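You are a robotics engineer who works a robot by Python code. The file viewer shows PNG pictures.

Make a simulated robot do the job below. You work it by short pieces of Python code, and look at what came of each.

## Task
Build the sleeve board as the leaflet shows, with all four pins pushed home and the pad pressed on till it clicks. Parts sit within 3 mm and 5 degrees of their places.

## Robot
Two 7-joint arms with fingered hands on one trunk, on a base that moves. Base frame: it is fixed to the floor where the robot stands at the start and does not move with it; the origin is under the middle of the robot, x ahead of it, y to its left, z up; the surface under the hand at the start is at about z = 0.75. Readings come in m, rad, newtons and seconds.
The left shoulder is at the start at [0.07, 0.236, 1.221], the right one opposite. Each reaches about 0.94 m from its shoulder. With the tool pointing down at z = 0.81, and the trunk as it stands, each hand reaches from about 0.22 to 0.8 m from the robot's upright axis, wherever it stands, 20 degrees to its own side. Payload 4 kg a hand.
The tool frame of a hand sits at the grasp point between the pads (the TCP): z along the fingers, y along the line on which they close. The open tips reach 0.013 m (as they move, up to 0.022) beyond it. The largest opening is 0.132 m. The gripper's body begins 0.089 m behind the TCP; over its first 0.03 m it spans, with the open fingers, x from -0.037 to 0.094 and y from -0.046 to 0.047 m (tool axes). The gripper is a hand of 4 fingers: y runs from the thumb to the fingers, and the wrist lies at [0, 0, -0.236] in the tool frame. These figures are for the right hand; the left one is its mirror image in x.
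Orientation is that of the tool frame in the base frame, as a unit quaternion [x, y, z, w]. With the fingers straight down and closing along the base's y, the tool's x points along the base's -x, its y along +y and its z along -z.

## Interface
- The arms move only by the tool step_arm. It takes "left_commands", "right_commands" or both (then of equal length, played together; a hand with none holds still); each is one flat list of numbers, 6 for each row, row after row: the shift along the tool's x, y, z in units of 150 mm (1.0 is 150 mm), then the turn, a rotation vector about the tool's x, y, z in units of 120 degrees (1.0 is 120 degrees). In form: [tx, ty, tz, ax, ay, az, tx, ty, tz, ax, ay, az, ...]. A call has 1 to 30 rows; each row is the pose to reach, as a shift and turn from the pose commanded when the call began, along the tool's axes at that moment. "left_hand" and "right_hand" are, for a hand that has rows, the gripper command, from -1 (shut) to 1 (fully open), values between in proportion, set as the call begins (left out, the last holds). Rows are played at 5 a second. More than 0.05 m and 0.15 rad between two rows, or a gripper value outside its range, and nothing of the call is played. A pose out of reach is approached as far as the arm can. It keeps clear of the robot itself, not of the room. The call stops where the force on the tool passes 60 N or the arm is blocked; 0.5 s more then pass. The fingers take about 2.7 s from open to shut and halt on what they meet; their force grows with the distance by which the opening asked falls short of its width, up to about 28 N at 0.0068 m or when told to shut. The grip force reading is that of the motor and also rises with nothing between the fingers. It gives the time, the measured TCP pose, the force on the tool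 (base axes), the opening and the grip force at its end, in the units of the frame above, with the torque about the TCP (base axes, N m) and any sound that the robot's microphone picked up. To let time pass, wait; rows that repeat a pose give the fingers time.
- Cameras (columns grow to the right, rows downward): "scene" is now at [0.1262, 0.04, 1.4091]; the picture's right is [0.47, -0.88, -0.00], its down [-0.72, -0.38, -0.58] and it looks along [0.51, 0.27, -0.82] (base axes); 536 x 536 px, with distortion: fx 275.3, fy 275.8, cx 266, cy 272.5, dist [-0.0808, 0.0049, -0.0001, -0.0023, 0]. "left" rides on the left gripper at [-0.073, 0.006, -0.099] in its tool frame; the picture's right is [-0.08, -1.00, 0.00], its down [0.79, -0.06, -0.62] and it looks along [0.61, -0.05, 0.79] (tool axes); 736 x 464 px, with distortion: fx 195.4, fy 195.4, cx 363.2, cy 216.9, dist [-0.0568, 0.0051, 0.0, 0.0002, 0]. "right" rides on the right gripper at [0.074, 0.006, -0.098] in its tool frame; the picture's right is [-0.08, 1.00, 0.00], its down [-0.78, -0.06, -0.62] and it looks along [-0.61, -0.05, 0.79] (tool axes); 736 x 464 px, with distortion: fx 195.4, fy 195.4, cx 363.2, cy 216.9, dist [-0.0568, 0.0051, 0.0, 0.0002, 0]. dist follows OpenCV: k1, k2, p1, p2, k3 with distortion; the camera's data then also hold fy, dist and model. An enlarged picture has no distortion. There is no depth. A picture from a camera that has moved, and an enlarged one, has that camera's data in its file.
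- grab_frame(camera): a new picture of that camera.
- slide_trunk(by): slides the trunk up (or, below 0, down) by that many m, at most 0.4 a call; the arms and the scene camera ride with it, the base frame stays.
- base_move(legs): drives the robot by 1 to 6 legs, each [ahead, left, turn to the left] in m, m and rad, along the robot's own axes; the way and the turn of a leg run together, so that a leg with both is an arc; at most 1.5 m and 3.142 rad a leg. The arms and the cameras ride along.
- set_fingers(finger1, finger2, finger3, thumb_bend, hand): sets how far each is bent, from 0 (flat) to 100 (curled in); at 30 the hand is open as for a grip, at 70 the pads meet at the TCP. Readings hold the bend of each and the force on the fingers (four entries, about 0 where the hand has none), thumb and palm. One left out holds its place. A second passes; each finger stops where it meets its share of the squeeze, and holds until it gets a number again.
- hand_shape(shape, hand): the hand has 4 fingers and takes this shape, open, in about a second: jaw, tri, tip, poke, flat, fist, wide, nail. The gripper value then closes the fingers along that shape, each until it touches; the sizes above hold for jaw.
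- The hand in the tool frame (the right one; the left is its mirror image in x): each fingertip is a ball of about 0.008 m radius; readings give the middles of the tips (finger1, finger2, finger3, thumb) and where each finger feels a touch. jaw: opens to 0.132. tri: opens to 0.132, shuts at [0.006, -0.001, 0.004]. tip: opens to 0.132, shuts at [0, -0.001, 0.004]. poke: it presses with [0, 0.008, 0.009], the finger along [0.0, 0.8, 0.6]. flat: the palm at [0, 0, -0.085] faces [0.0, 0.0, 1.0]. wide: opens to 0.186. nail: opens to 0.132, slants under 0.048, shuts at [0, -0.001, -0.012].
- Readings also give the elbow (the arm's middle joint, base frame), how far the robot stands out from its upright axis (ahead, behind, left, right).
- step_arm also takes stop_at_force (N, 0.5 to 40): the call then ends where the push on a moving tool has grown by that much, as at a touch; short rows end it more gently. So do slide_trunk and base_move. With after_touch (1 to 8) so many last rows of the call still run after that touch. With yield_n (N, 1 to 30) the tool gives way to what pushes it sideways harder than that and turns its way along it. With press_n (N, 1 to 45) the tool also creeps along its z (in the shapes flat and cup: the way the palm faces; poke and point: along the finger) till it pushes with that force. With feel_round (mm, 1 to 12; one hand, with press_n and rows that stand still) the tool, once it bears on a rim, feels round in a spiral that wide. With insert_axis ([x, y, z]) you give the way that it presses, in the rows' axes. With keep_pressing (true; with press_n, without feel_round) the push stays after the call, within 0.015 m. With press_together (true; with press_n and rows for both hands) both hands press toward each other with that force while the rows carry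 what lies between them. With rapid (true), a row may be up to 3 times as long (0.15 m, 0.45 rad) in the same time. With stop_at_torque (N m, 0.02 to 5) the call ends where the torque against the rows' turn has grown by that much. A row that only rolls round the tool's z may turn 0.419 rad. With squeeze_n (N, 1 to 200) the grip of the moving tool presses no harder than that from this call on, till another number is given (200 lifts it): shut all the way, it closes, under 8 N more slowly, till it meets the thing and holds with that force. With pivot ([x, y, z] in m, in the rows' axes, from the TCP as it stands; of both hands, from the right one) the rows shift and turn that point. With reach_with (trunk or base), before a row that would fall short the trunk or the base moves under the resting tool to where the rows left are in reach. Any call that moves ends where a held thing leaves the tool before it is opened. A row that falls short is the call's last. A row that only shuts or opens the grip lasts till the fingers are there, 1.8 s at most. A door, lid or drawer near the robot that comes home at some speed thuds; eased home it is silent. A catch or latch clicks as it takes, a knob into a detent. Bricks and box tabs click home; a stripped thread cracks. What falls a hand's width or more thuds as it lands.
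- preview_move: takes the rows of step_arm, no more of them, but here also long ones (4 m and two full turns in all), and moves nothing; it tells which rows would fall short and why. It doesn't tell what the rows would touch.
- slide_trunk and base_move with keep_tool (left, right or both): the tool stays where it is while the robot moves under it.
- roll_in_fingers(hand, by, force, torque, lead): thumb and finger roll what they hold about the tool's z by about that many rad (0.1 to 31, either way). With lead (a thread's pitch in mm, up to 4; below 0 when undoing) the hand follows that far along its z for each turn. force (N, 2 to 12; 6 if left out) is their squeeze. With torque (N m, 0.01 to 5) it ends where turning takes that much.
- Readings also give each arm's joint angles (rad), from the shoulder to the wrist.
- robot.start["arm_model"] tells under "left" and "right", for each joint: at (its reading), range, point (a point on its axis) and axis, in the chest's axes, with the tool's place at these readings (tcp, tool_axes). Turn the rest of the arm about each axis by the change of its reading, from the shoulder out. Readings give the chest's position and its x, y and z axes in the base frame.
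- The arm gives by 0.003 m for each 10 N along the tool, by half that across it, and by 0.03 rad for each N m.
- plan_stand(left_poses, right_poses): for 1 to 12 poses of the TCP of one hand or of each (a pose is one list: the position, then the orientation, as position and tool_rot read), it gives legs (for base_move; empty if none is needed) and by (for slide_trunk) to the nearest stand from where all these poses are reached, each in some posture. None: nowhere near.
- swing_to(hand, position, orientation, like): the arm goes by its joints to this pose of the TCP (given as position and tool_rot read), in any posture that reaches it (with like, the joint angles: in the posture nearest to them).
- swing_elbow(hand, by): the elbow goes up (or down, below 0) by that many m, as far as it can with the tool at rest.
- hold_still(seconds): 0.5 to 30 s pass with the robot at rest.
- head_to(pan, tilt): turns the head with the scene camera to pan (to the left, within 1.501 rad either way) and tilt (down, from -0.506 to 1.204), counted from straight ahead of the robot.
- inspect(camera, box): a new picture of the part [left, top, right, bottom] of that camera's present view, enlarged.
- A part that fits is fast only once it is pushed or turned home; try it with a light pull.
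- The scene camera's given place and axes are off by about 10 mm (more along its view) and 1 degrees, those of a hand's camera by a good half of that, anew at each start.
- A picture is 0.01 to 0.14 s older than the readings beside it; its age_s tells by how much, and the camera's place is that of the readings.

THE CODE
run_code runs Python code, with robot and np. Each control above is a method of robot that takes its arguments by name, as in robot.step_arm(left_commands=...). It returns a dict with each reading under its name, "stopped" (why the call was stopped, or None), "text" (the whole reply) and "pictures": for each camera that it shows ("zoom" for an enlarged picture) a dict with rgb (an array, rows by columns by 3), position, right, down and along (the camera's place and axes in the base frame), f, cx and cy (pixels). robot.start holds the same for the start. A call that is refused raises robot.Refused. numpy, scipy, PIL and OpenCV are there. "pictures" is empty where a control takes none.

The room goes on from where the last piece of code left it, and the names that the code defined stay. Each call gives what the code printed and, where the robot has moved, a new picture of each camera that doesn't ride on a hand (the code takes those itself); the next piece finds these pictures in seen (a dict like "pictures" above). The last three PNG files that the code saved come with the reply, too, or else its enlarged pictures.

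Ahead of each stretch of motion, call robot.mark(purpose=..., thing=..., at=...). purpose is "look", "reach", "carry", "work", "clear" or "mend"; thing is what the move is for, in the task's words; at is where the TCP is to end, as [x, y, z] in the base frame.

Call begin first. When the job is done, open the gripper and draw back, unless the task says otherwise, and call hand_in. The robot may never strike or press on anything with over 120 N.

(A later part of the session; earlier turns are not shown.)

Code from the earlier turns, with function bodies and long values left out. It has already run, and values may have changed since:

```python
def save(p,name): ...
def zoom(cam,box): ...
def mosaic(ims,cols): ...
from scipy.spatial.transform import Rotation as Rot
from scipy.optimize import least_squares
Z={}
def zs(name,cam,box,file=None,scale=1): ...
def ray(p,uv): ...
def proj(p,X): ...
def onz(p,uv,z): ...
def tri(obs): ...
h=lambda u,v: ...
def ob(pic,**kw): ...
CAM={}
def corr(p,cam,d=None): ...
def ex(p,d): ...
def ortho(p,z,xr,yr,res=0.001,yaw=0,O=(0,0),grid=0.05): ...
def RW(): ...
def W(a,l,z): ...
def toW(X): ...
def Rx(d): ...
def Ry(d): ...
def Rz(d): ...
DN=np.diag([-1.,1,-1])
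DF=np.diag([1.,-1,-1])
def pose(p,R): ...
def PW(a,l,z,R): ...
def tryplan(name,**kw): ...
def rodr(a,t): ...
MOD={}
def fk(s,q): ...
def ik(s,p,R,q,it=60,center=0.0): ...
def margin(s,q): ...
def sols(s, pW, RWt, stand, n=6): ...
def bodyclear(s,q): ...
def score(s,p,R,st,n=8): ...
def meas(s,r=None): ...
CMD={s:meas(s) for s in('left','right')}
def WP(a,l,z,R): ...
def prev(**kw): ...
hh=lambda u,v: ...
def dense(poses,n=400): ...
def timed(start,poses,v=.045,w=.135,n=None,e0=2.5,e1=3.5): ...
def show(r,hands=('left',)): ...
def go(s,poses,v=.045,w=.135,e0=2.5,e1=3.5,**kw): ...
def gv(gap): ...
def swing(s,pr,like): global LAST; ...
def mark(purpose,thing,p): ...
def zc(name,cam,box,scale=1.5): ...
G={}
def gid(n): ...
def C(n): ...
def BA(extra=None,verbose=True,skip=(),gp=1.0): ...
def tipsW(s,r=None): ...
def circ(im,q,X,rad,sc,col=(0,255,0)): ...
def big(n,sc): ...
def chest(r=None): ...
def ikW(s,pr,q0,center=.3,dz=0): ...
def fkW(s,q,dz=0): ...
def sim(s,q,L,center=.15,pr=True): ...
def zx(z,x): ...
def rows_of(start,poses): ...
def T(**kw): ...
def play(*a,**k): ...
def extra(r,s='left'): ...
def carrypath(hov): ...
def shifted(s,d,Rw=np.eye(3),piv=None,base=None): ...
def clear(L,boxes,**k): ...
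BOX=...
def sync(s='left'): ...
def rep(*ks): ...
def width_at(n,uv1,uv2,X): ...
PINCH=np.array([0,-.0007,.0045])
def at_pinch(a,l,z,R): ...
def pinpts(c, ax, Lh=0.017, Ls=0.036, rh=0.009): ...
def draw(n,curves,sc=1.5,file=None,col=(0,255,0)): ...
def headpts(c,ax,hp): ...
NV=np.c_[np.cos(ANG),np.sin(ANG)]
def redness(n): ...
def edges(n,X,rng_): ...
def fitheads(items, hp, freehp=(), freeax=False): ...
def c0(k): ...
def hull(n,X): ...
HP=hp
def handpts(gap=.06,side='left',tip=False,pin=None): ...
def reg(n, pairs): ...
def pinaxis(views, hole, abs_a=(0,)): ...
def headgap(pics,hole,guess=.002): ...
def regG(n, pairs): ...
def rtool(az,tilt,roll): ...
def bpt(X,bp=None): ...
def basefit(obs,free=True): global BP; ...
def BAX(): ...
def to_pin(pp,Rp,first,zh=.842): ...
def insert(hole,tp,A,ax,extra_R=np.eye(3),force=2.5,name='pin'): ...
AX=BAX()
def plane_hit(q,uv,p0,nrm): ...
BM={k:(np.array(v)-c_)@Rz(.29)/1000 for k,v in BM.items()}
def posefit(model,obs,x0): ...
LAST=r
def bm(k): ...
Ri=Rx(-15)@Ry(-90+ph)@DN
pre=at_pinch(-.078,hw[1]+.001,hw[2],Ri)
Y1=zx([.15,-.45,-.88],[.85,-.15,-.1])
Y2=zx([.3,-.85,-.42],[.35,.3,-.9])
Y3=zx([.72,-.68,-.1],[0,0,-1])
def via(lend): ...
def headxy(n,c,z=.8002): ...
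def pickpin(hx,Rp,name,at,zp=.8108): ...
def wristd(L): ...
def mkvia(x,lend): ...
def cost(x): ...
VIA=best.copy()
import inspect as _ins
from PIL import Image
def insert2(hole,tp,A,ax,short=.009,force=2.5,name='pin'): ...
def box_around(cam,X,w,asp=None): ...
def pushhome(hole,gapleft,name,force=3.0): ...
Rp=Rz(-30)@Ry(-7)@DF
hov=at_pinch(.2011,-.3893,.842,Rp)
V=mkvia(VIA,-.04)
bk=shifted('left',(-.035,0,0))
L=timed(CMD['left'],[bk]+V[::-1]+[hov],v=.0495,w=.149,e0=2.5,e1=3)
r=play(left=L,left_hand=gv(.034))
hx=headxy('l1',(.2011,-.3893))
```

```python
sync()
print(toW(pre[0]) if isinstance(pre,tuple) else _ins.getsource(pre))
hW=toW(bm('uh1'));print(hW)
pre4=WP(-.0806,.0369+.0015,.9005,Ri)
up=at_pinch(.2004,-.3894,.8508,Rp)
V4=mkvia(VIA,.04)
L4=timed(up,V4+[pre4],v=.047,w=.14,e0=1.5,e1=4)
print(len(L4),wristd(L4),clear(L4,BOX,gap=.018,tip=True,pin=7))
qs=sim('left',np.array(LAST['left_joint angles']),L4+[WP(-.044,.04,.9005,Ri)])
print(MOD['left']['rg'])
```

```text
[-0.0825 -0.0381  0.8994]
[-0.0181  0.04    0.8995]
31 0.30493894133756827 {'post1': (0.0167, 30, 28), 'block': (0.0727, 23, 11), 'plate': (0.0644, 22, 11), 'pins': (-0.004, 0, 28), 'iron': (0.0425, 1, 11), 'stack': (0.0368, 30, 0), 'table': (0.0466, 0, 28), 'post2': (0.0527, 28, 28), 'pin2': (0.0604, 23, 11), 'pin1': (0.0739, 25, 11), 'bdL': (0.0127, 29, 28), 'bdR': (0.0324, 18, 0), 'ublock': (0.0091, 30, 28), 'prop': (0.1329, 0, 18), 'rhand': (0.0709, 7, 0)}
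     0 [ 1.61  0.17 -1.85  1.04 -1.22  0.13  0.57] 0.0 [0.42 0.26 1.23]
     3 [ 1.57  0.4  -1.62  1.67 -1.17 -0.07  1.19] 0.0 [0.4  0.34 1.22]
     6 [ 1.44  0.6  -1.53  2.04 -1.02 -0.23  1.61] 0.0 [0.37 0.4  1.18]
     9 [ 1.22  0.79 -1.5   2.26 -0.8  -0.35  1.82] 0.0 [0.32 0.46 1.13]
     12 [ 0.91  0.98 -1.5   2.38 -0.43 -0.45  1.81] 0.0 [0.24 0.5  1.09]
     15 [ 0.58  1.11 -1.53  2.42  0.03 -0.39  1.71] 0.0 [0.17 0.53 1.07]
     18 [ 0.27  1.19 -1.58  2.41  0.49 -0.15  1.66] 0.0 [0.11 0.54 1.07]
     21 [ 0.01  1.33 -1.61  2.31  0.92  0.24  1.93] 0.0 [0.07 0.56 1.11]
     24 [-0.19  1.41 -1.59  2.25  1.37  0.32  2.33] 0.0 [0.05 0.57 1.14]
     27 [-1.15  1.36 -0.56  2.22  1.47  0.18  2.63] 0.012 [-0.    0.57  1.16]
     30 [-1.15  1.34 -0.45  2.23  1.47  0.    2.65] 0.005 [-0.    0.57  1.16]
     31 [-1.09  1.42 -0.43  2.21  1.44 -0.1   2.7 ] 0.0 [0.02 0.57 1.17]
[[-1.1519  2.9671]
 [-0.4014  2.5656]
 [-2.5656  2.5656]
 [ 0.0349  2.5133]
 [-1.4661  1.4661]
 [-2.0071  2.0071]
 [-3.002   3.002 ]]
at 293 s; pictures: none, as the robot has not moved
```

```python
rg=MOD['left']['rg']
def bestmargin(pose,q0):
    best=None
    for j1 in(-.4,-.7,-1.0):
        q=np.array(q0,float);q[0]=j1
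        def f(q):
            p,R=fkW('left',q)[:2]
            u=(q-rg.mean(1))/((rg[:,1]-rg[:,0])/2)
            return np.r_[(p-pose[0])*1000,Rot.from_matrix(R@pose[1].T).as_rotvec()*300,.5*u**16]
        s=least_squares(f,np.clip(q,rg[:,0]+.01,rg[:,1]-.01))
        m=np.minimum(s.x-rg[:,0],rg[:,1]-s.x).min()
        if best is None or m>best[0]: best=(m,s.x,np.abs(s.fun[:6]).max())
    return best
print([type(x) for x in fkW('left',np.array(LAST['left_joint angles']))],fkW('left',np.array(LAST['left_joint angles']))[0],meas('left')[0])
for ph in(7,12,18):
    for ro in(0,-8,-15,-25,-35):
        R=Rx(ro)@Ry(-90+ph)@DN
        m,q,e=bestmargin(at_pinch(-.076,.04,.8995,R),[-.8,1.3,-.6,2.3,1.3,0,2.5])
        print(ph,ro,round(m,3),q.round(2),round(e,2))
```

```text
[<class 'numpy.ndarray'>, <class 'numpy.ndarray'>, <class 'numpy.ndarray'>] [0.676  0.0645 0.8501] [0.6783 0.0662 0.8474]
7 0 -0.022 [-1.17  1.35 -0.44  2.25  1.49 -0.03  2.38] 0.03
7 -8 -0.031 [-1.18  1.37 -0.44  2.24  1.5  -0.02  2.54] 0.03
7 -15 -0.037 [-1.18  1.38 -0.45  2.23  1.5  -0.01  2.67] 0.04
7 -25 -0.042 [-1.18  1.4  -0.45  2.21  1.51  0.01  2.87] 0.04
7 -35 -0.06 [-1.18  1.4  -0.45  2.2   1.51  0.03  3.06] 0.04
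12 0 -0.106 [-1.21  1.5  -0.49  2.31  1.57 -0.13  2.4 ] 0.15
12 -8 0.176 [-0.81 -0.16  0.93  2.34 -0.69  0.05  2.2 ] 0.0
12 -15 0.191 [-0.79 -0.15  0.95  2.32 -0.73  0.07  2.33] 0.0
12 -25 0.217 [-0.76 -0.14  0.99  2.3  -0.79  0.11  2.5 ] 0.0
12 -35 0.23 [-0.68 -0.17  1.08  2.26 -0.92  0.13  2.65] 0.0
18 0 0.104 [-0.75 -0.17  0.99  2.41 -0.8  -0.12  2.13] 0.0
18 -8 0.128 [-0.72 -0.16  1.04  2.39 -0.88 -0.08  2.29] 0.0
18 -15 0.152 [-0.7  -0.14  1.08  2.36 -0.94 -0.05  2.41] 0.0
18 -25 0.195 [-0.62 -0.14  1.16  2.32 -1.06  0.    2.57] 0.0
18 -35 0.245 [-0.53 -0.15  1.25  2.27 -1.2   0.04  2.71] 0.0
at 293 s; pictures: none, as the robot has not moved
```

```python
def bestmargin(pose,q0):
    def f(q):
        p,R=fkW('left',q)[:2]
        u=(q-rg.mean(1))/((rg[:,1]-rg[:,0])/2)
        return np.r_[(p-pose[0])*1000,Rot.from_matrix(R@pose[1].T).as_rotvec()*300,.5*u**16]
    s=least_squares(f,np.array(q0,float))
    return np.minimum(s.x-rg[:,0],rg[:,1]-s.x).min(),s.x,np.abs(s.fun[:6]).max()
for dz in(0,.04,.08):
  for ph in(7,3,0,-3):
    for ro in(-3,-15):
        R=Rx(ro)@Ry(-90+ph)@DN
        m,q,e=bestmargin(at_pinch(-.076,.04,.8995-dz,R),[-.8,1.3,-.6,2.3,1.3,0,2.5])
        print(dz,ph,ro,round(m,3),q.round(2),round(e,2))
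for ph in(7,3,0,-3):
    m,q,e=bestmargin(at_pinch(.2004,-.3894,.8108,Rz(-30)@Ry(-ph)@DF),LAST['left_joint angles']);print('pick',ph,round(m,3),q.round(2),round(e,2))
```

```text
0 7 -3 -0.026 [-1.17  1.36 -0.44  2.25  1.49 -0.02  2.44] 0.03
0 7 -15 0.231 [-0.82 -0.16  0.87  2.28 -0.61  0.17  2.27] 0.0
0 3 -3 0.233 [-0.84 -0.17  0.81  2.25 -0.51  0.24  2.01] 0.0
0 3 -15 0.236 [-0.84 -0.16  0.82  2.25 -0.53  0.25  2.23] 0.0
0 0 -3 0.058 [-1.09  1.18 -0.41  2.16  1.4   0.12  2.42] 0.0
0 0 -15 0.058 [-1.09  1.18 -0.41  2.16  1.4   0.12  2.63] 0.0
0 -3 -3 0.09 [-1.06  1.1  -0.39  2.12  1.37  0.18  2.42] 0.0
0 -3 -15 0.093 [-1.06  1.09 -0.39  2.13  1.37  0.17  2.62] 0.0
0.04 7 -3 0.1 [-1.02  1.22 -0.5   2.12  1.37  0.02  2.45] 0.0
0.04 7 -15 0.096 [-1.02  1.24 -0.51  2.11  1.37  0.04  2.69] 0.0
0.04 3 -3 0.131 [-1.    1.13 -0.48  2.07  1.34  0.1   2.45] 0.0
0.04 3 -15 0.131 [-1.    1.13 -0.48  2.07  1.34  0.11  2.67] 0.0
0.04 0 -3 0.154 [-0.97  1.06 -0.45  2.03  1.31  0.17  2.45] 0.0
0.04 0 -15 0.156 [-0.98  1.06 -0.45  2.03  1.31  0.17  2.66] 0.0
0.04 -3 -3 0.176 [-0.95  0.99 -0.43  1.99  1.29  0.23  2.45] 0.0
0.04 -3 -15 0.181 [-0.95  0.98 -0.42  2.    1.28  0.23  2.65] 0.0
0.08 7 -3 0.189 [-0.91  1.1  -0.55  1.99  1.28  0.07  2.48] 0.0
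0.08 7 -15 0.196 [-0.92  1.12 -0.54  1.98  1.27  0.09  2.71] 0.0
0.08 3 -3 0.21 [-0.89  1.02 -0.51  1.94  1.26  0.16  2.47] 0.0
0.08 3 -15 0.225 [-0.9   1.01 -0.49  1.93  1.24  0.17  2.69] 0.0
0.08 0 -3 0.228 [-0.88  0.95 -0.48  1.89  1.24  0.23  2.47] 0.0
0.08 0 -15 0.253 [-0.89  0.93 -0.45  1.9   1.21  0.24  2.68] 0.0
0.08 -3 -3 0.247 [-0.86  0.88 -0.45  1.85  1.22  0.3   2.48] 0.0
0.08 -3 -15 0.265 [-0.89  0.84 -0.39  1.86  1.17  0.31  2.66] 0.0
pick 7 0.339 [ 1.57  0.1  -1.98  0.92 -1.13  0.18  0.52] 0.0
pick 3 0.295 [ 1.56 -0.   -2.06  0.74 -1.17  0.33  0.46] 0.0
pick 0 0.25 [ 1.54 -0.12 -2.16  0.53 -1.22  0.48  0.38] 0.0
pick -3 0.078 [ 1.54 -0.23 -2.49  0.42 -1.11  0.81  0.48] 0.01
at 293 s; pictures: none, as the robot has not moved
```

```python
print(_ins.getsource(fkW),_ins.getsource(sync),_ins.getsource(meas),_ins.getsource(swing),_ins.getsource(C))
Rp=Rz(-30)@Ry(-3)@DF
az=Rp[:2,0]/np.linalg.norm(Rp[:2,0]);t=hx[:2]-.0004*az-.0010*Rp[:2,1]
g=at_pinch(t[0],t[1],.8108,Rp)
mark('reach','fourth pin',g[0])
r=play(left=timed(CMD['left'],[g],v=.009,e0=1.5,e1=2),quiet=True)
r=play(left=[g]*2,left_hand=-1,squeeze_n=8);extra(r)
```

```text
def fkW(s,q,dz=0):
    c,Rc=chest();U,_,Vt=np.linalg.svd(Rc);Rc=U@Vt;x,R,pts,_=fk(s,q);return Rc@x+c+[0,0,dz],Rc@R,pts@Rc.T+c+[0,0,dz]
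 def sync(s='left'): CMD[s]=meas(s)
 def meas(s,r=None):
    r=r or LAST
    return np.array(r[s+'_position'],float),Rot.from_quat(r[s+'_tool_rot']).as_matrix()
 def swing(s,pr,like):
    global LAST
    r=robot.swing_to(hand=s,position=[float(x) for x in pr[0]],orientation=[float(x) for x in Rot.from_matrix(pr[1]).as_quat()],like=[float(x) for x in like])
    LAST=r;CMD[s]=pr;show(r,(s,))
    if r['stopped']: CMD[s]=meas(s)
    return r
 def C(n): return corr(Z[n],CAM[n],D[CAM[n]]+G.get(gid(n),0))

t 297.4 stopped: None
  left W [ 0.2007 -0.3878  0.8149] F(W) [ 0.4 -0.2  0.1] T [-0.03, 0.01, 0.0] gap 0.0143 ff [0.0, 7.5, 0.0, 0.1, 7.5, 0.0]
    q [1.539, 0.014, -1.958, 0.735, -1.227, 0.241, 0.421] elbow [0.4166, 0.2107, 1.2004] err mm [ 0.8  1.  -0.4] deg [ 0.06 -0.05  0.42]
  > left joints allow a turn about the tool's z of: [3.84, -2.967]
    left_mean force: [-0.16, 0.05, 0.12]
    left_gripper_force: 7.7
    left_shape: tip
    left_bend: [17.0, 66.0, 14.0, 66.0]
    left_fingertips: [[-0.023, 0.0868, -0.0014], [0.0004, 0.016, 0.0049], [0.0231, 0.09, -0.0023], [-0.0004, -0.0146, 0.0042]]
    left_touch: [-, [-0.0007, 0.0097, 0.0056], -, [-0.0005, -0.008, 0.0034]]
at 298 s; pictures: scene
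```

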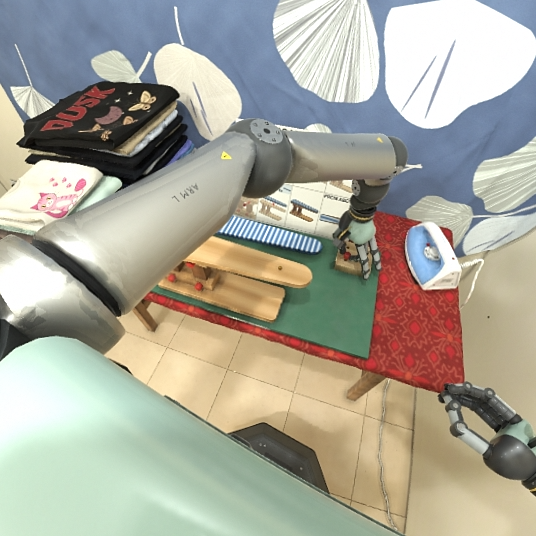

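```python
Ri4=Rx(-3)@Ry(-87)@DN
pre4=at_pinch(-.0765,.0402,.9005,Ri4)
mark('carry','fourth pin',pre4[0])
r=robot.slide_trunk(by=.045,stop_at_force=8);LAST=r;sync('left');sync('right');show(r,('left','right'));extra(r)
print(r['chest position'])
V4=mkvia(VIA,.04);V4[-1]=(V4[-1][0],WP(0,0,0,Rz(-12)@Rx(-8)@Ry(-86)@DN)[1])
L4=timed(CMD['left'],V4+[pre4],v=.049,w=.148,e0=1.5,e1=4)
print(len(L4),clear(L4,BOX,gap=.018,tip=True,pin=3))
qs=sim('left',np.array(LAST['left_joint angles']),L4+[at_pinch(-.03,.04,.9005,Ri4)])
rr=prev(left=L4[:30]);print(rr['text'])
```

```text
t 301.8 stopped: None
  left W [ 0.1999 -0.3877  0.8596] F(W) [-0.  -0.3  0.6] T [-0.01, -0.03, 0.01] gap 0.0143 ff [0.0, 7.6, 0.1, 0.0, 7.5, 0.1]
    q [1.545, 0.016, -1.965, 0.742, -1.225, 0.246, 0.428] elbow [0.417, 0.2118, 1.2446] err mm [0. 0. 0.] deg [0. 0. 0.]
  right W [-0.1501 -0.6008  0.964 ] F(W) [-0.5  0.3 -0.2] T [-0.02, 0.01, 0.0] gap 0.0001 ff [0.1, 0.0, 0.1, 0.0, 0.1, 0.1]
    q [-0.684, 0.744, 0.422, 2.229, -0.887, 0.454, 2.117] elbow [-0.0621, -0.4804, 1.0586] err mm [0. 0. 0.] deg [0. 0. 0.]
    left_gripper_force: 8.2
    left_shape: tip
    left_bend: [25.0, 66.0, 16.0, 66.0]
    left_fingertips: [[-0.023, 0.079, 0.0038], [0.0004, 0.016, 0.0049], [0.0233, 0.087, -0.0003], [-0.0004, -0.0146, 0.0042]]
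    left_touch: [-, [-0.0003, 0.0098, 0.0052], -, [0.0004, -0.0078, 0.0042]]
[0.0036, -0.0025, 1.2631]
30 {'post1': (0.0171, 29, 28), 'block': (0.0727, 22, 11), 'plate': (0.065, 21, 11), 'pins': (-0.0022, 0, 28), 'iron': (0.0433, 1, 11), 'stack': (0.036, 29, 0), 'table': (0.0508, 0, 28), 'post2': (0.0545, 27, 28), 'pin2': (0.0618, 22, 11), 'pin1': (0.0766, 24, 11), 'bdL': (0.0125, 28, 28), 'bdR': (0.032, 9, 21), 'ublock': (0.0095, 29, 28), 'prop': (0.1344, 0, 18), 'rhand': (0.071, 7, 0)}
     0 [ 1.55  0.07 -1.91  0.86 -1.22  0.2   0.5 ] 0.0 [0.42 0.23 1.25]
     3 [ 1.49  0.39 -1.63  1.63 -1.13 -0.12  1.15] 0.0 [0.4  0.33 1.23]
     6 [ 1.32  0.6  -1.54  2.01 -0.96 -0.3   1.52] 0.0 [0.36 0.4  1.19]
     9 [ 1.07  0.8  -1.5   2.21 -0.69 -0.4   1.68] 0.0 [0.3  0.46 1.14]
     12 [ 0.74  0.98 -1.51  2.3  -0.27 -0.42  1.64] 0.0 [0.22 0.5  1.1 ]
     15 [ 0.44  1.07 -1.53  2.31  0.15 -0.29  1.63] 0.0 [0.15 0.52 1.09]
     18 [ 0.14  1.15 -1.55  2.26  0.59  0.02  1.7 ] 0.0 [0.09 0.54 1.1 ]
     21 [-0.11  1.25 -1.52  2.13  1.03  0.34  2.1 ] 0.0 [0.06 0.55 1.13]
     24 [-0.36  1.32 -1.4   2.08  1.46  0.3   2.43] 0.0 [0.03 0.56 1.15]
     27 [-0.89  1.22 -0.71  2.06  1.46  0.13  2.5 ] 0.0 [-0.02  0.55  1.16]
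     30 [-0.78  1.2  -0.61  2.03  1.33 -0.02  2.49] 0.0 [-0.01  0.55  1.15]
every row is in reach
left fingertips at the last pose, as now bent (base frame): [[0.327, 0.529, 0.921], [0.337, 0.466, 0.901], [0.32, 0.533, 0.875], [0.341, 0.435, 0.903]]
at 303 s; pictures: scene
```

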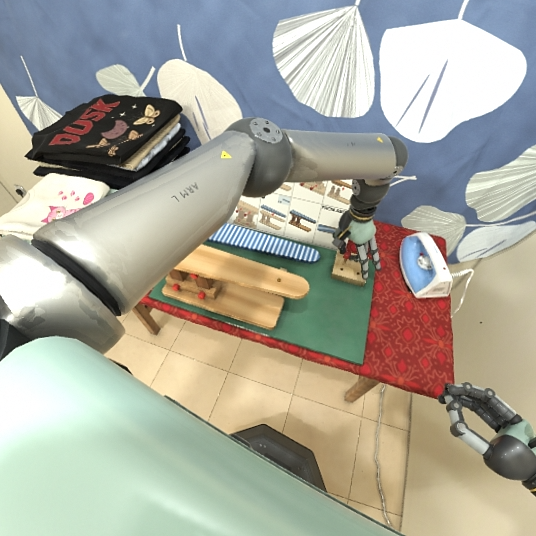

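```python
r=play(left=L4);extra(r)
zc('m1','left',[250,130,480,275])
b=box_around('right',bm('uh1'),100);zc('m2','right',b)
p=robot.grab_frame(camera='scene')['pictures']['scene'];CAM['_t']='scene';Z['_t']=p;uv=proj(C('_t'),bm('uh1')-AX*.01)
zc('m3','scene',[int(uv[0]-35),int(uv[1]-40),int(uv[0]+55),int(uv[1]+50)],2)
for n,s in(('m1',1.5),('m2',1.5),('m3',2)): print(n,{k:(proj(C(n),bm(k))*s).round() for k in BM})
```

```text
t 312.0 stopped: None
  left W [-0.078   0.0415  0.9026] F(W) [-0.5 -0.5  0.1] T [-0.02, -0.01, 0.0] gap 0.0142 ff [0.0, 7.4, 0.0, 0.0, 7.4, 0.0]
    q [-0.976, 1.131, -0.499, 2.065, 1.34, 0.103, 2.449] elbow [-0.0467, 0.545, 1.1541] err mm [3.  0.5 1.9] deg [-0.17  0.1  -0.17]
  > left joints allow a turn about the tool's z of: [5.411, -0.524]
    left_gripper_force: 8.5
    left_shape: tip
    left_bend: [25.0, 66.0, 16.0, 66.0]
    left_fingertips: [[-0.023, 0.079, 0.0038], [-0.0007, 0.0149, 0.005], [0.0233, 0.087, -0.0003], [0.0001, -0.015, 0.0042]]
    left_touch: [-, [-0.0003, 0.0106, 0.0054], -, [0.0005, -0.0078, 0.0041]]
m1 {'uh2': array([972., 226.]), 'uh1': array([540., 169.]), 'ubNR': array([1108.,  311.]), 'ubFR': array([1017.,  205.]), 'ubNL': array([338., 215.]), 'st1': array([ 603., -104.]), 'st2': array([1999.,  126.])}
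m2 {'uh2': array([663., 420.]), 'uh1': array([571., 366.]), 'ubNR': array([726., 504.]), 'ubFR': array([870., 466.]), 'ubNL': array([553., 397.]), 'st1': array([597., 197.]), 'st2': array([1043.,  381.])}
m3 {'uh2': array([790., 547.]), 'uh1': array([457., 446.]), 'ubNR': array([949., 631.]), 'ubFR': array([1037.,  479.]), 'ubNL': array([335., 443.]), 'st1': array([485., 260.]), 'st2': array([1751.,  629.])}
at 316 s; pictures: scene, m1.png, m2.png, m3.png
```

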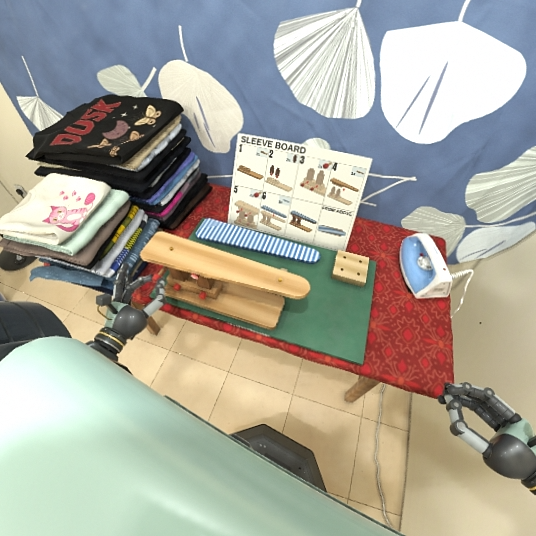

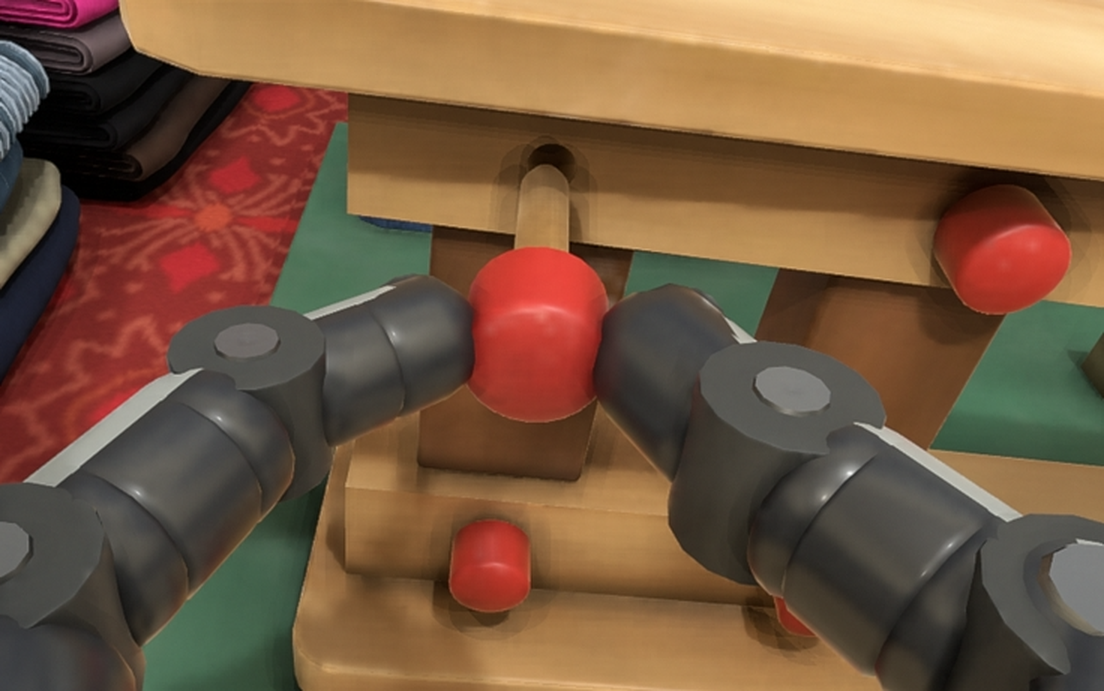

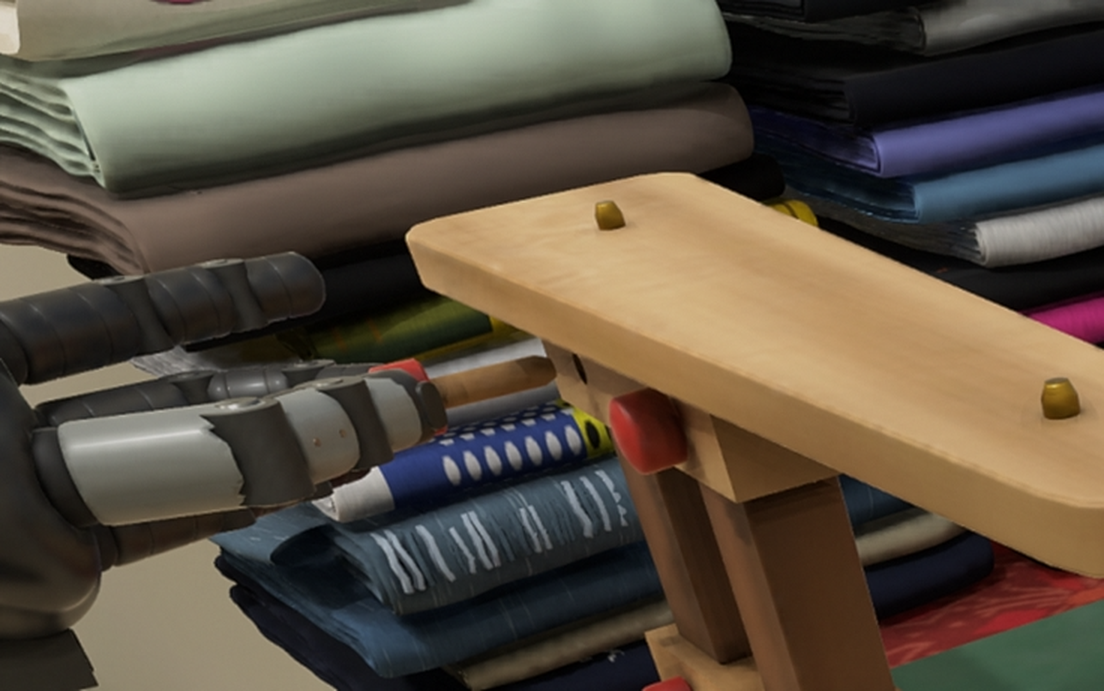

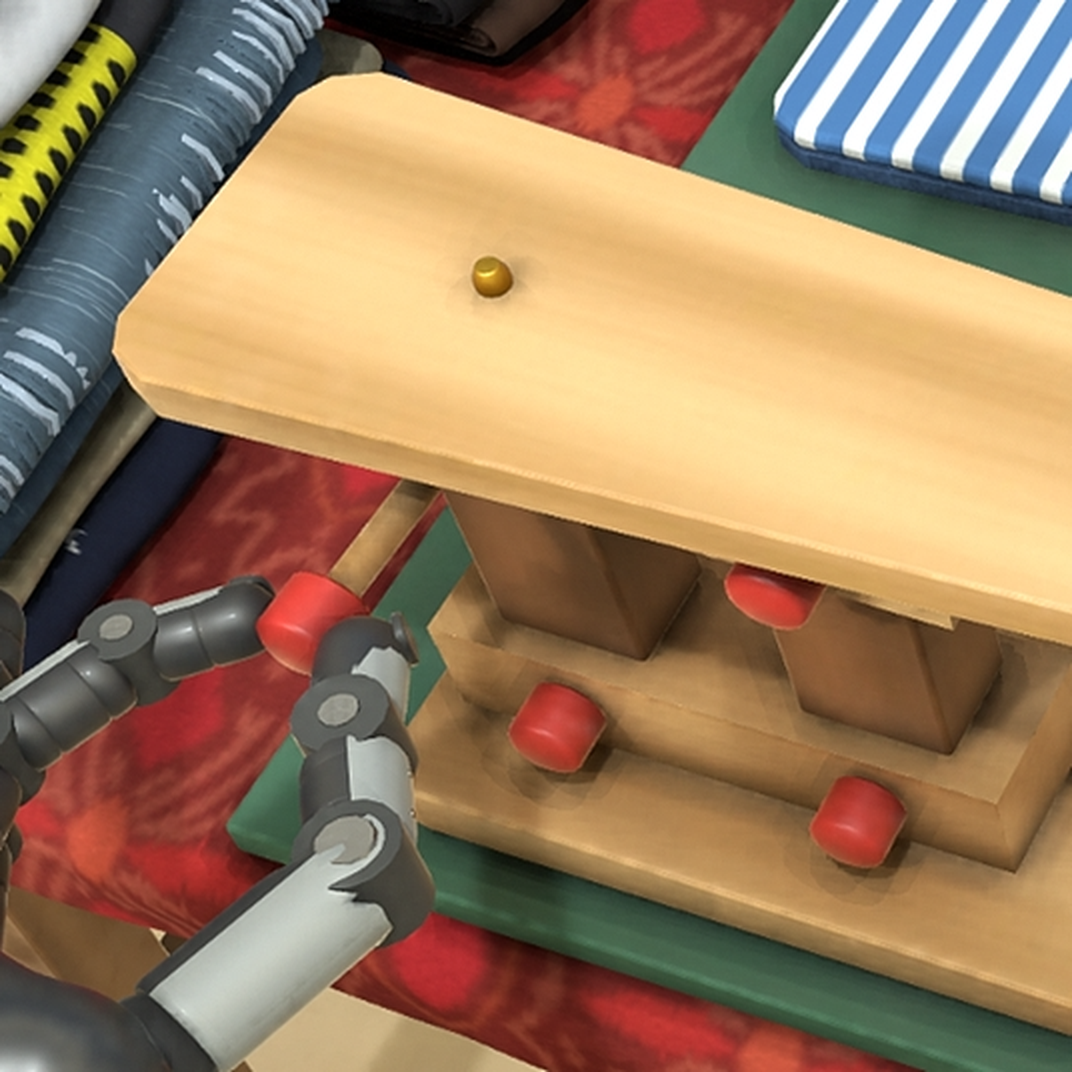

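```python
def pinaxis(views,hole):
    N=[];d=[]
    for q,t,u1,u2 in views:
        o,d1=ray(q,u1);_,d2=ray(q,u2);n=np.cross(d1,d2);n/=np.linalg.norm(n);nw=n@RW();N.append(nw);d.append(nw@toW(o))
    N=np.array(N);d=np.array(d);tp,e=tri([(v[0],v[1]) for v in views if v[1] is not None]);tp=toW(tp)
    def at(a):
        s=np.linalg.lstsq(N[:,1:],d-N[:,0]*a,rcond=None)[0];return np.r_[a,s],(N@np.r_[a,s]-d)*1000
    A,eA=at(tp[0]-.003);B,eB=at(tp[0]-.036);ax=(A-B)/np.linalg.norm(A-B)
    print('tip',tp,(e*1000).round(1),'near tip',A,eA.round(2),'near head',B,eB.round(2));print('offset to hole mm',((hole-A)*1000).round(1),'yaw,pitch-up deg',np.degrees(ax[1:]).round(1))
    return tp,A,ax
q1=reg('m1',[(bm('uh1'),hh(550,165))]);q2=reg('m2',[(bm('uh1'),hh(579,368))]);q3=reg('m3',[(bm('ubNR'),h(951,628))])
print(proj(q1,bm('ubNL'))*1.5,proj(q2,bm('ubNR'))*1.5)
tp,A,ax=pinaxis([(q1,hh(545,175),hh(544,200),hh(542,245)),(q2,hh(553,369),hh(520,374),hh(440,390)),(q3,None,h(411,499),h(352,583))],toW(bm('uh1')))
p_,R_=meas('left');print('pinch',toW(p_+R_@PINCH),'tips',toW(tipsW('left')))
# board's left end near corner
for uv in[(114,350),(118,318),(140,392),(155,258)]: print(toW(onz(q3,h(*uv),.932)))
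print('finger1 in m2',proj(q2,tipsW('left')[0])*1.5)
G[gid('m1')]=G.get(gid('m1'),np.zeros(6))
print('third pin');headgap(['m1'],bm('uh2'),.001)
```

```text
reg m1 mm 1.76
  reg m2 mm 2.11
  reg m3 mm 0.89
[347.0088 211.0905] [733.1903 504.9929]
tip [-0.0254  0.0411  0.9009] [0.3 0.3] near tip [-0.0284  0.0411  0.901 ] [-0.11 -0.1   0.16] near head [-0.0614  0.0414  0.9017] [-0.61 -0.55  0.86]
offset to hole mm [10.3 -1.  -1.5] yaw,pitch-up deg [-0.5 -1.2]
pinch [-0.0735  0.0407  0.9024] tips [[-0.0727  0.1216  0.921 ]
 [-0.0729  0.0563  0.9022]
 [-0.0793  0.127   0.8746]
 [-0.0739  0.0265  0.9031]]
[-0.0397  0.0986  0.932 ]
[-0.032   0.1029  0.932 ]
[-0.0475  0.0871  0.932 ]
[-0.0151  0.1052  0.932 ]
finger1 in m2 [298.9295 282.1206]
third pin
head underside rel. hole mm [-2.5 -0.6  1.1] [[('m1', 34)]] 0.36
at 316 s; pictures: none, as the robot has not moved
```

```python
ax_=ax.copy();ax_[2]*=.6
r=insert(bm('uh1'),tp,A,ax_,force=2.5,name='fourth pin')
zc('n1','left',[250,130,480,275]);zc('n2','right',b)
```

```text
t 321.7 stopped: stopped in row 20 (left hand): the force on the tool changed by as much as was asked; the commanded pose now lies on the row's line, as far along as the tool got
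  left W [-0.032   0.0402  0.8995] F(W) [-1.3 -0.8  1.9] T [-0.01, -0.03, 0.0] gap 0.0143 ff [0.1, 7.6, 0.0, 0.0, 7.9, 0.1]
    q [-0.857, 1.115, -0.468, 2.032, 1.234, 0.028, 2.449] elbow [-0.0392, 0.5429, 1.1346] err mm [-1.3  0.2 -1. ] deg [ 0.28  0.06 -0.06]
  > left joints allow a turn about the tool's z of: [5.411, -0.524]
  > stopped in row 20 (left hand): the force on the tool changed by as much as was asked; the commanded pose now lies on the row's line, as far along as the tool got
    left_gripper_force: 8.3
    left_shape: tip
    left_bend: [25.0, 66.0, 16.0, 66.0]
    left_fingertips: [[-0.023, 0.079, 0.0038], [-0.0007, 0.0149, 0.005], [0.0233, 0.087, -0.0003], [0.0001, -0.015, 0.0042]]
    left_touch: [-, [0.0007, 0.0101, 0.005], -, [0.0002, -0.0078, 0.0038]]
travel 0.045989061283759854 of 0.0453310217411836 rows 20
at 324 s; pictures: scene, n1.png, n2.png
```

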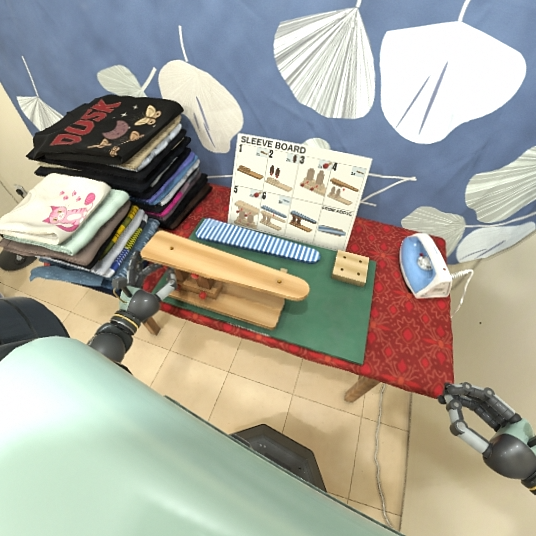

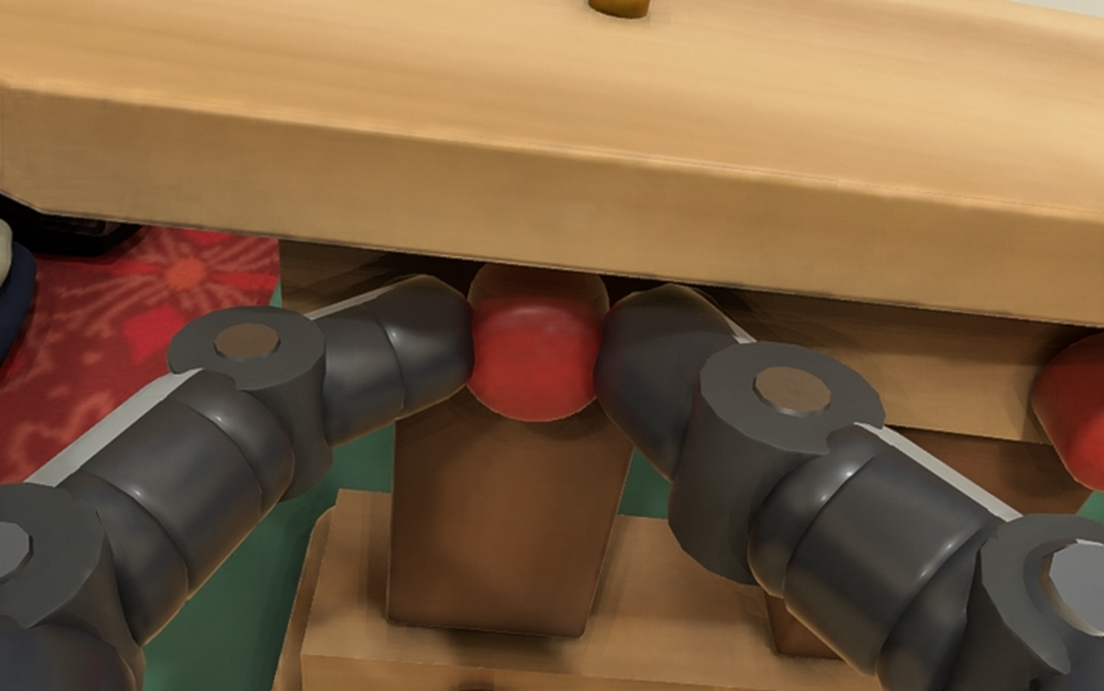

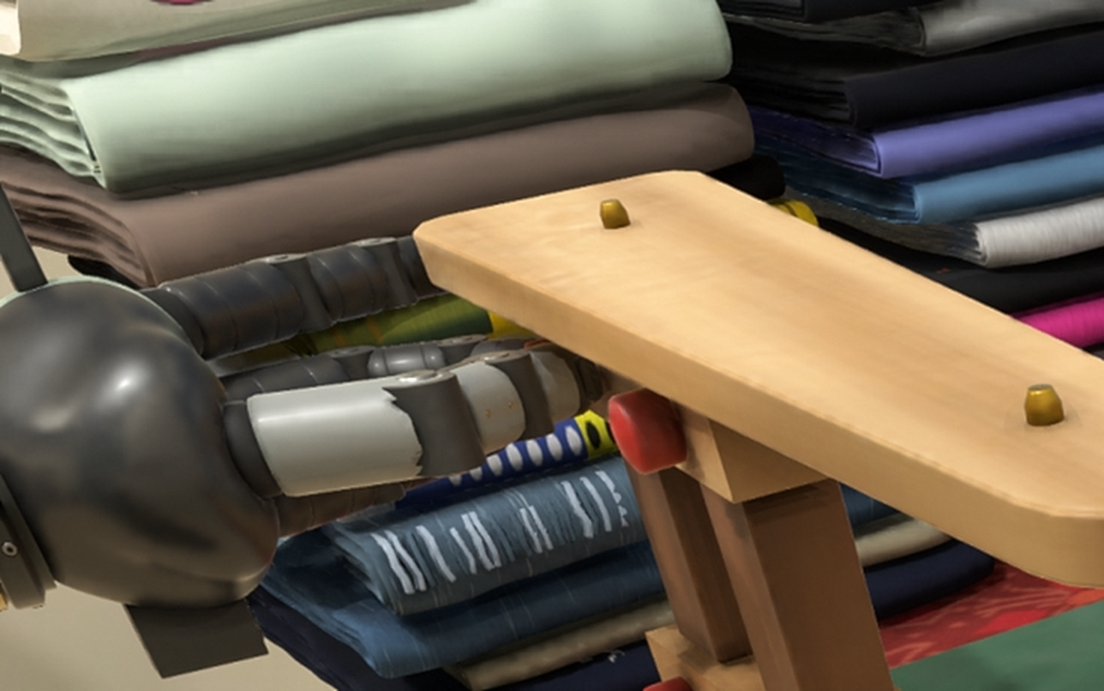

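```python
bk=shifted('left',(-.04,0,0))
mark('clear','fourth pin',bk[0])
r=play(left=[CMD['left']]*3+timed(CMD['left'],[bk],v=.012,e0=1.5,e1=1.5),left_hand=gv(.028));sync()
zc('o1','left',[270,110,520,268])
zc('o2','right',b)
for n,s in(('o1',1.5),('o2',1.5)): print(n,{k:(proj(C(n),bm(k))*s).round() for k in BM})
print(HP)
```

```text
t 327.3 stopped: None
  left W [-0.0727  0.0401  0.8993] F(W) [ 0.5 -0.3  0. ] T [-0.04, -0.02, 0.01] gap 0.0291 ff [0.0, 0.0, 0.0, 0.0, 0.1, 0.1]
    q [-0.955, 1.103, -0.487, 2.054, 1.312, 0.103, 2.435] elbow [-0.0554, 0.5409, 1.1447] err mm [-0.6 -0.1 -0.2] deg [-0.07  0.17  0.08]
  > left joints allow a turn about the tool's z of: [5.411, -0.524]
o1 {'uh2': array([805., 307.]), 'uh1': array([401., 253.]), 'ubNR': array([932., 386.]), 'ubFR': array([845., 287.]), 'ubNL': array([212., 296.]), 'st1': array([459.,  -2.]), 'st2': array([1771.,  213.])}
o2 {'uh2': array([663., 420.]), 'uh1': array([571., 366.]), 'ubNR': array([726., 504.]), 'ubFR': array([870., 466.]), 'ubNL': array([553., 397.]), 'st1': array([597., 197.]), 'st2': array([1043.,  381.])}
{'rh': np.float64(0.009135458196247385), 'Lh': np.float64(0.015713117261953256), 'rr': np.float64(0.0020198386253924483), 'dome': 0.001}
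at 329 s; pictures: scene, o1.png, o2.png
```

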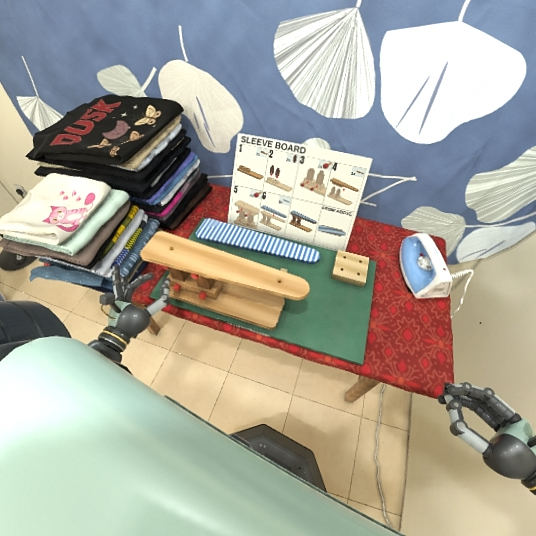

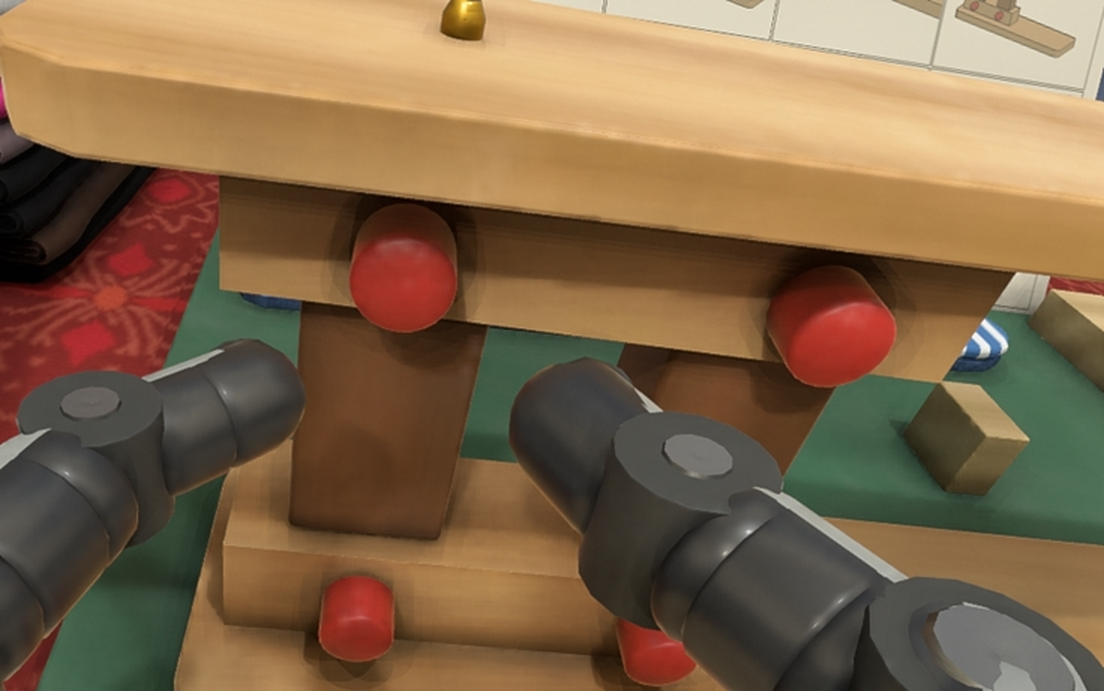

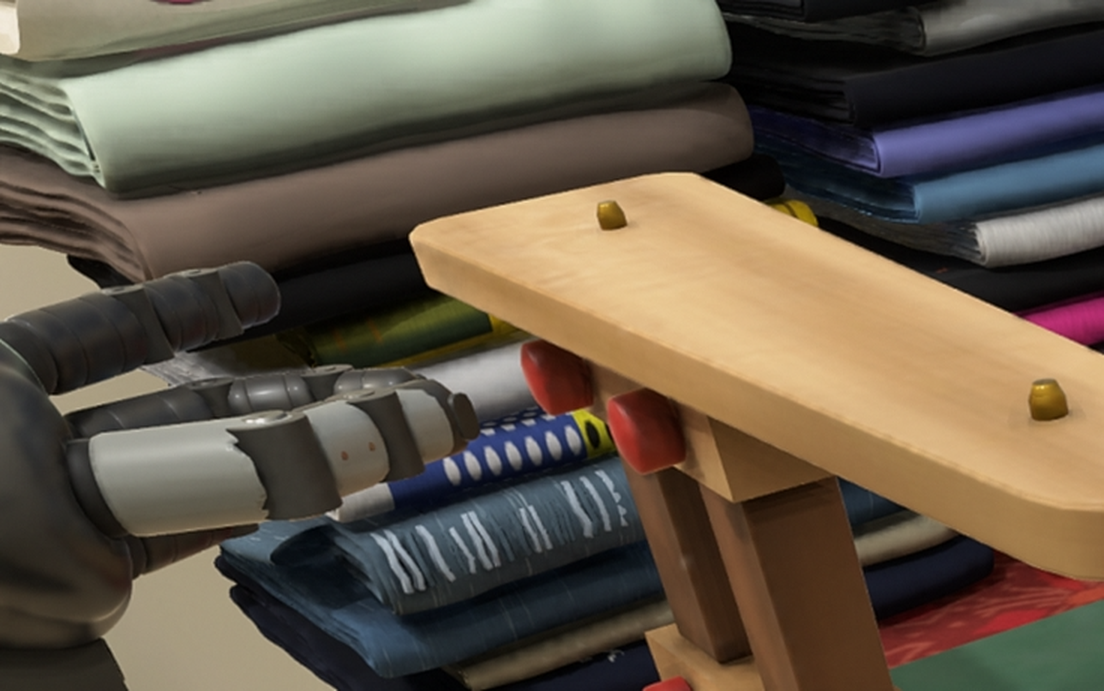

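```python
def gap1(n,hole,axv=None,g0=.0005):
    axv=AX if axv is None else axv
    g=g0
    for rm in(.003,.0015,.001):
        c=hole-axv*g;ed=edges(n,headpts(c,axv,HP),max(2,rm*Z[n]['f']/np.linalg.norm(c-Z[n]['position'])));q=C(n)
        def f(x):
            X=headpts(hole-axv*x[0]+RW()@[0,x[1],x[2]],axv,HP)
            return np.r_[(proj(q,X)@NV[[k[0] for k in ed]].T).max(0)-[k[1] for k in ed],x[1:]/.0002]
        s=least_squares(f,[g,0,0],loss='cauchy',x_scale=.001);g=s.x[0]
    print(n,'gap mm',(s.x*1000).round(2),len(ed),np.median(abs(s.fun)).round(2));return hull(n,headpts(hole-axv*g+RW()@[0,s.x[1],s.x[2]],axv,HP))
```

```text
at 329 s; pictures: none, as the robot has not moved
```

```python
regG('m2',[(bm('uh1'),hh(579,368)),(bm('ubNR'),hh(737,502))])
h2=gap1('m2',bm('uh2'))
regG('o2',[(bm('uh1'),hh(580.5,368.5)),(bm('ubNR'),hh(732.5,503))])
c1=gap1('o2',bm('uh1'));c2=gap1('o2',bm('uh2'))
def circ(c,r,axv=None):
    axv=AX if axv is None else axv
    u=np.cross(axv,[0,0,1.]);u/=np.linalg.norm(u);v=np.cross(axv,u);t=np.linspace(0,2*np.pi,40)
    return c+r*(np.outer(np.cos(t),u)+np.outer(np.sin(t),v))
draw('o2',[c1,c2,circ(bm('uh1'),.0045),circ(bm('uh2'),.0045)],sc=3,file='t.png')
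im=Image.open('t.png').crop((950,620,1600,1050)).resize((1300,860));im.save('t.png')
regG('o1',[(bm('ubNL'),hh(220,290)),(bm('ubNR'),hh(938,381))])
gap1('o1',bm('uh1'));gap1('o1',bm('uh2'));
```

```text
regG m2 [-1.1  0.7  0.1] [-0.04 -0.23  0.15] res px 0.9
m2 gap mm [ 0.38 -0.02 -0.24] 20 0.2
  regG o2 [0.5 0.9 0.1] [ 0.06 -0.2  -0.05] res px 0.7
o2 gap mm [ 0.3  -0.02 -0.12] 21 0.37
o2 gap mm [ 0.33 -0.02 -0.19] 25 0.48
  regG o1 [-1.1  0.9 -0.4] [-0.1  -0.1  -0.04] res px 0.1
o1 gap mm [1.43 0.9  0.  ] 15 0.28
o1 gap mm [ 2.29  0.57 -0.06] 31 0.38
at 329 s; pictures: t.png
```

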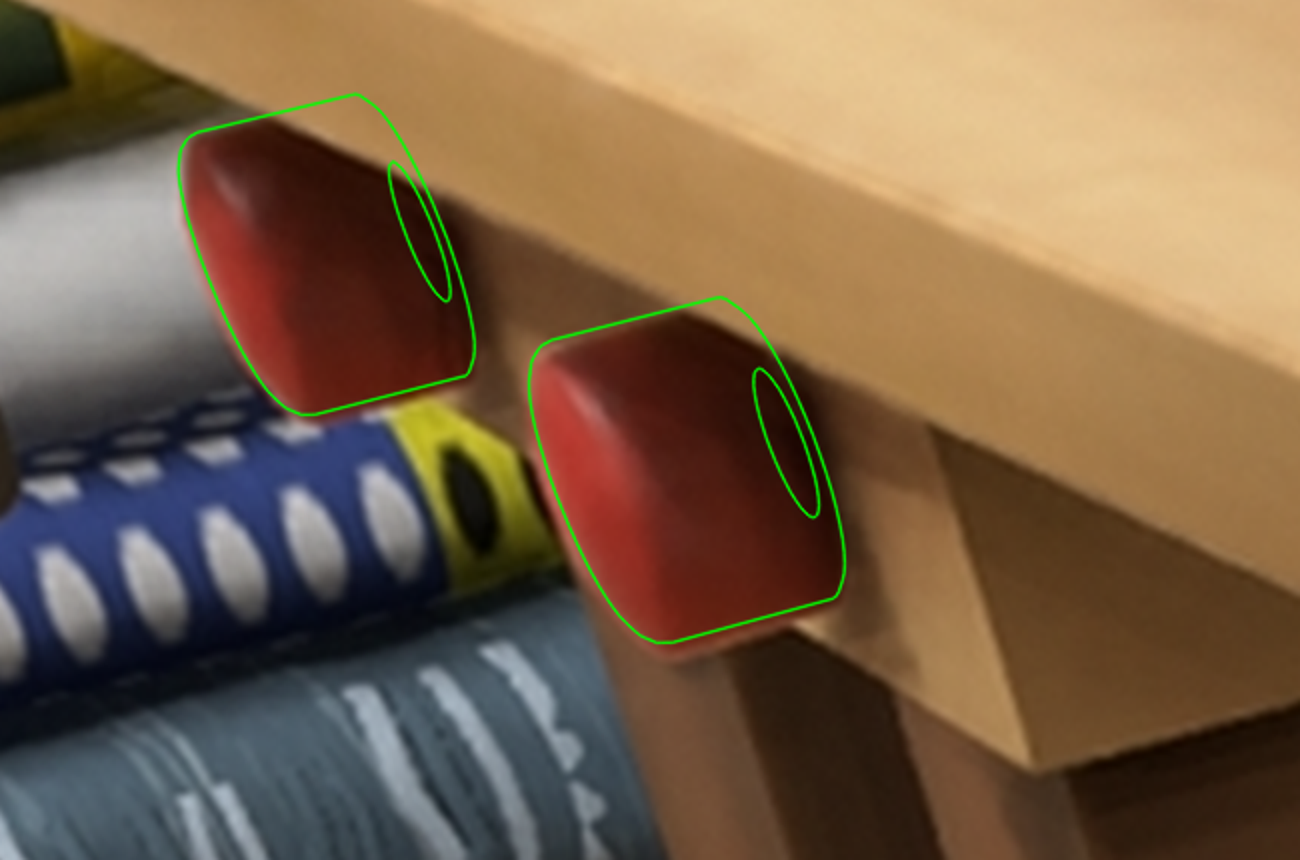

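```python
zc('p1','scene',[185,175,335,325],2)
zc('p2','scene',[280,180,370,260],2)
b=box_around('right',W(.235,-.15,.78),150);zc('p3','right',b)
```

```text
at 335 s; pictures: p1.png, p2.png, p3.png
```

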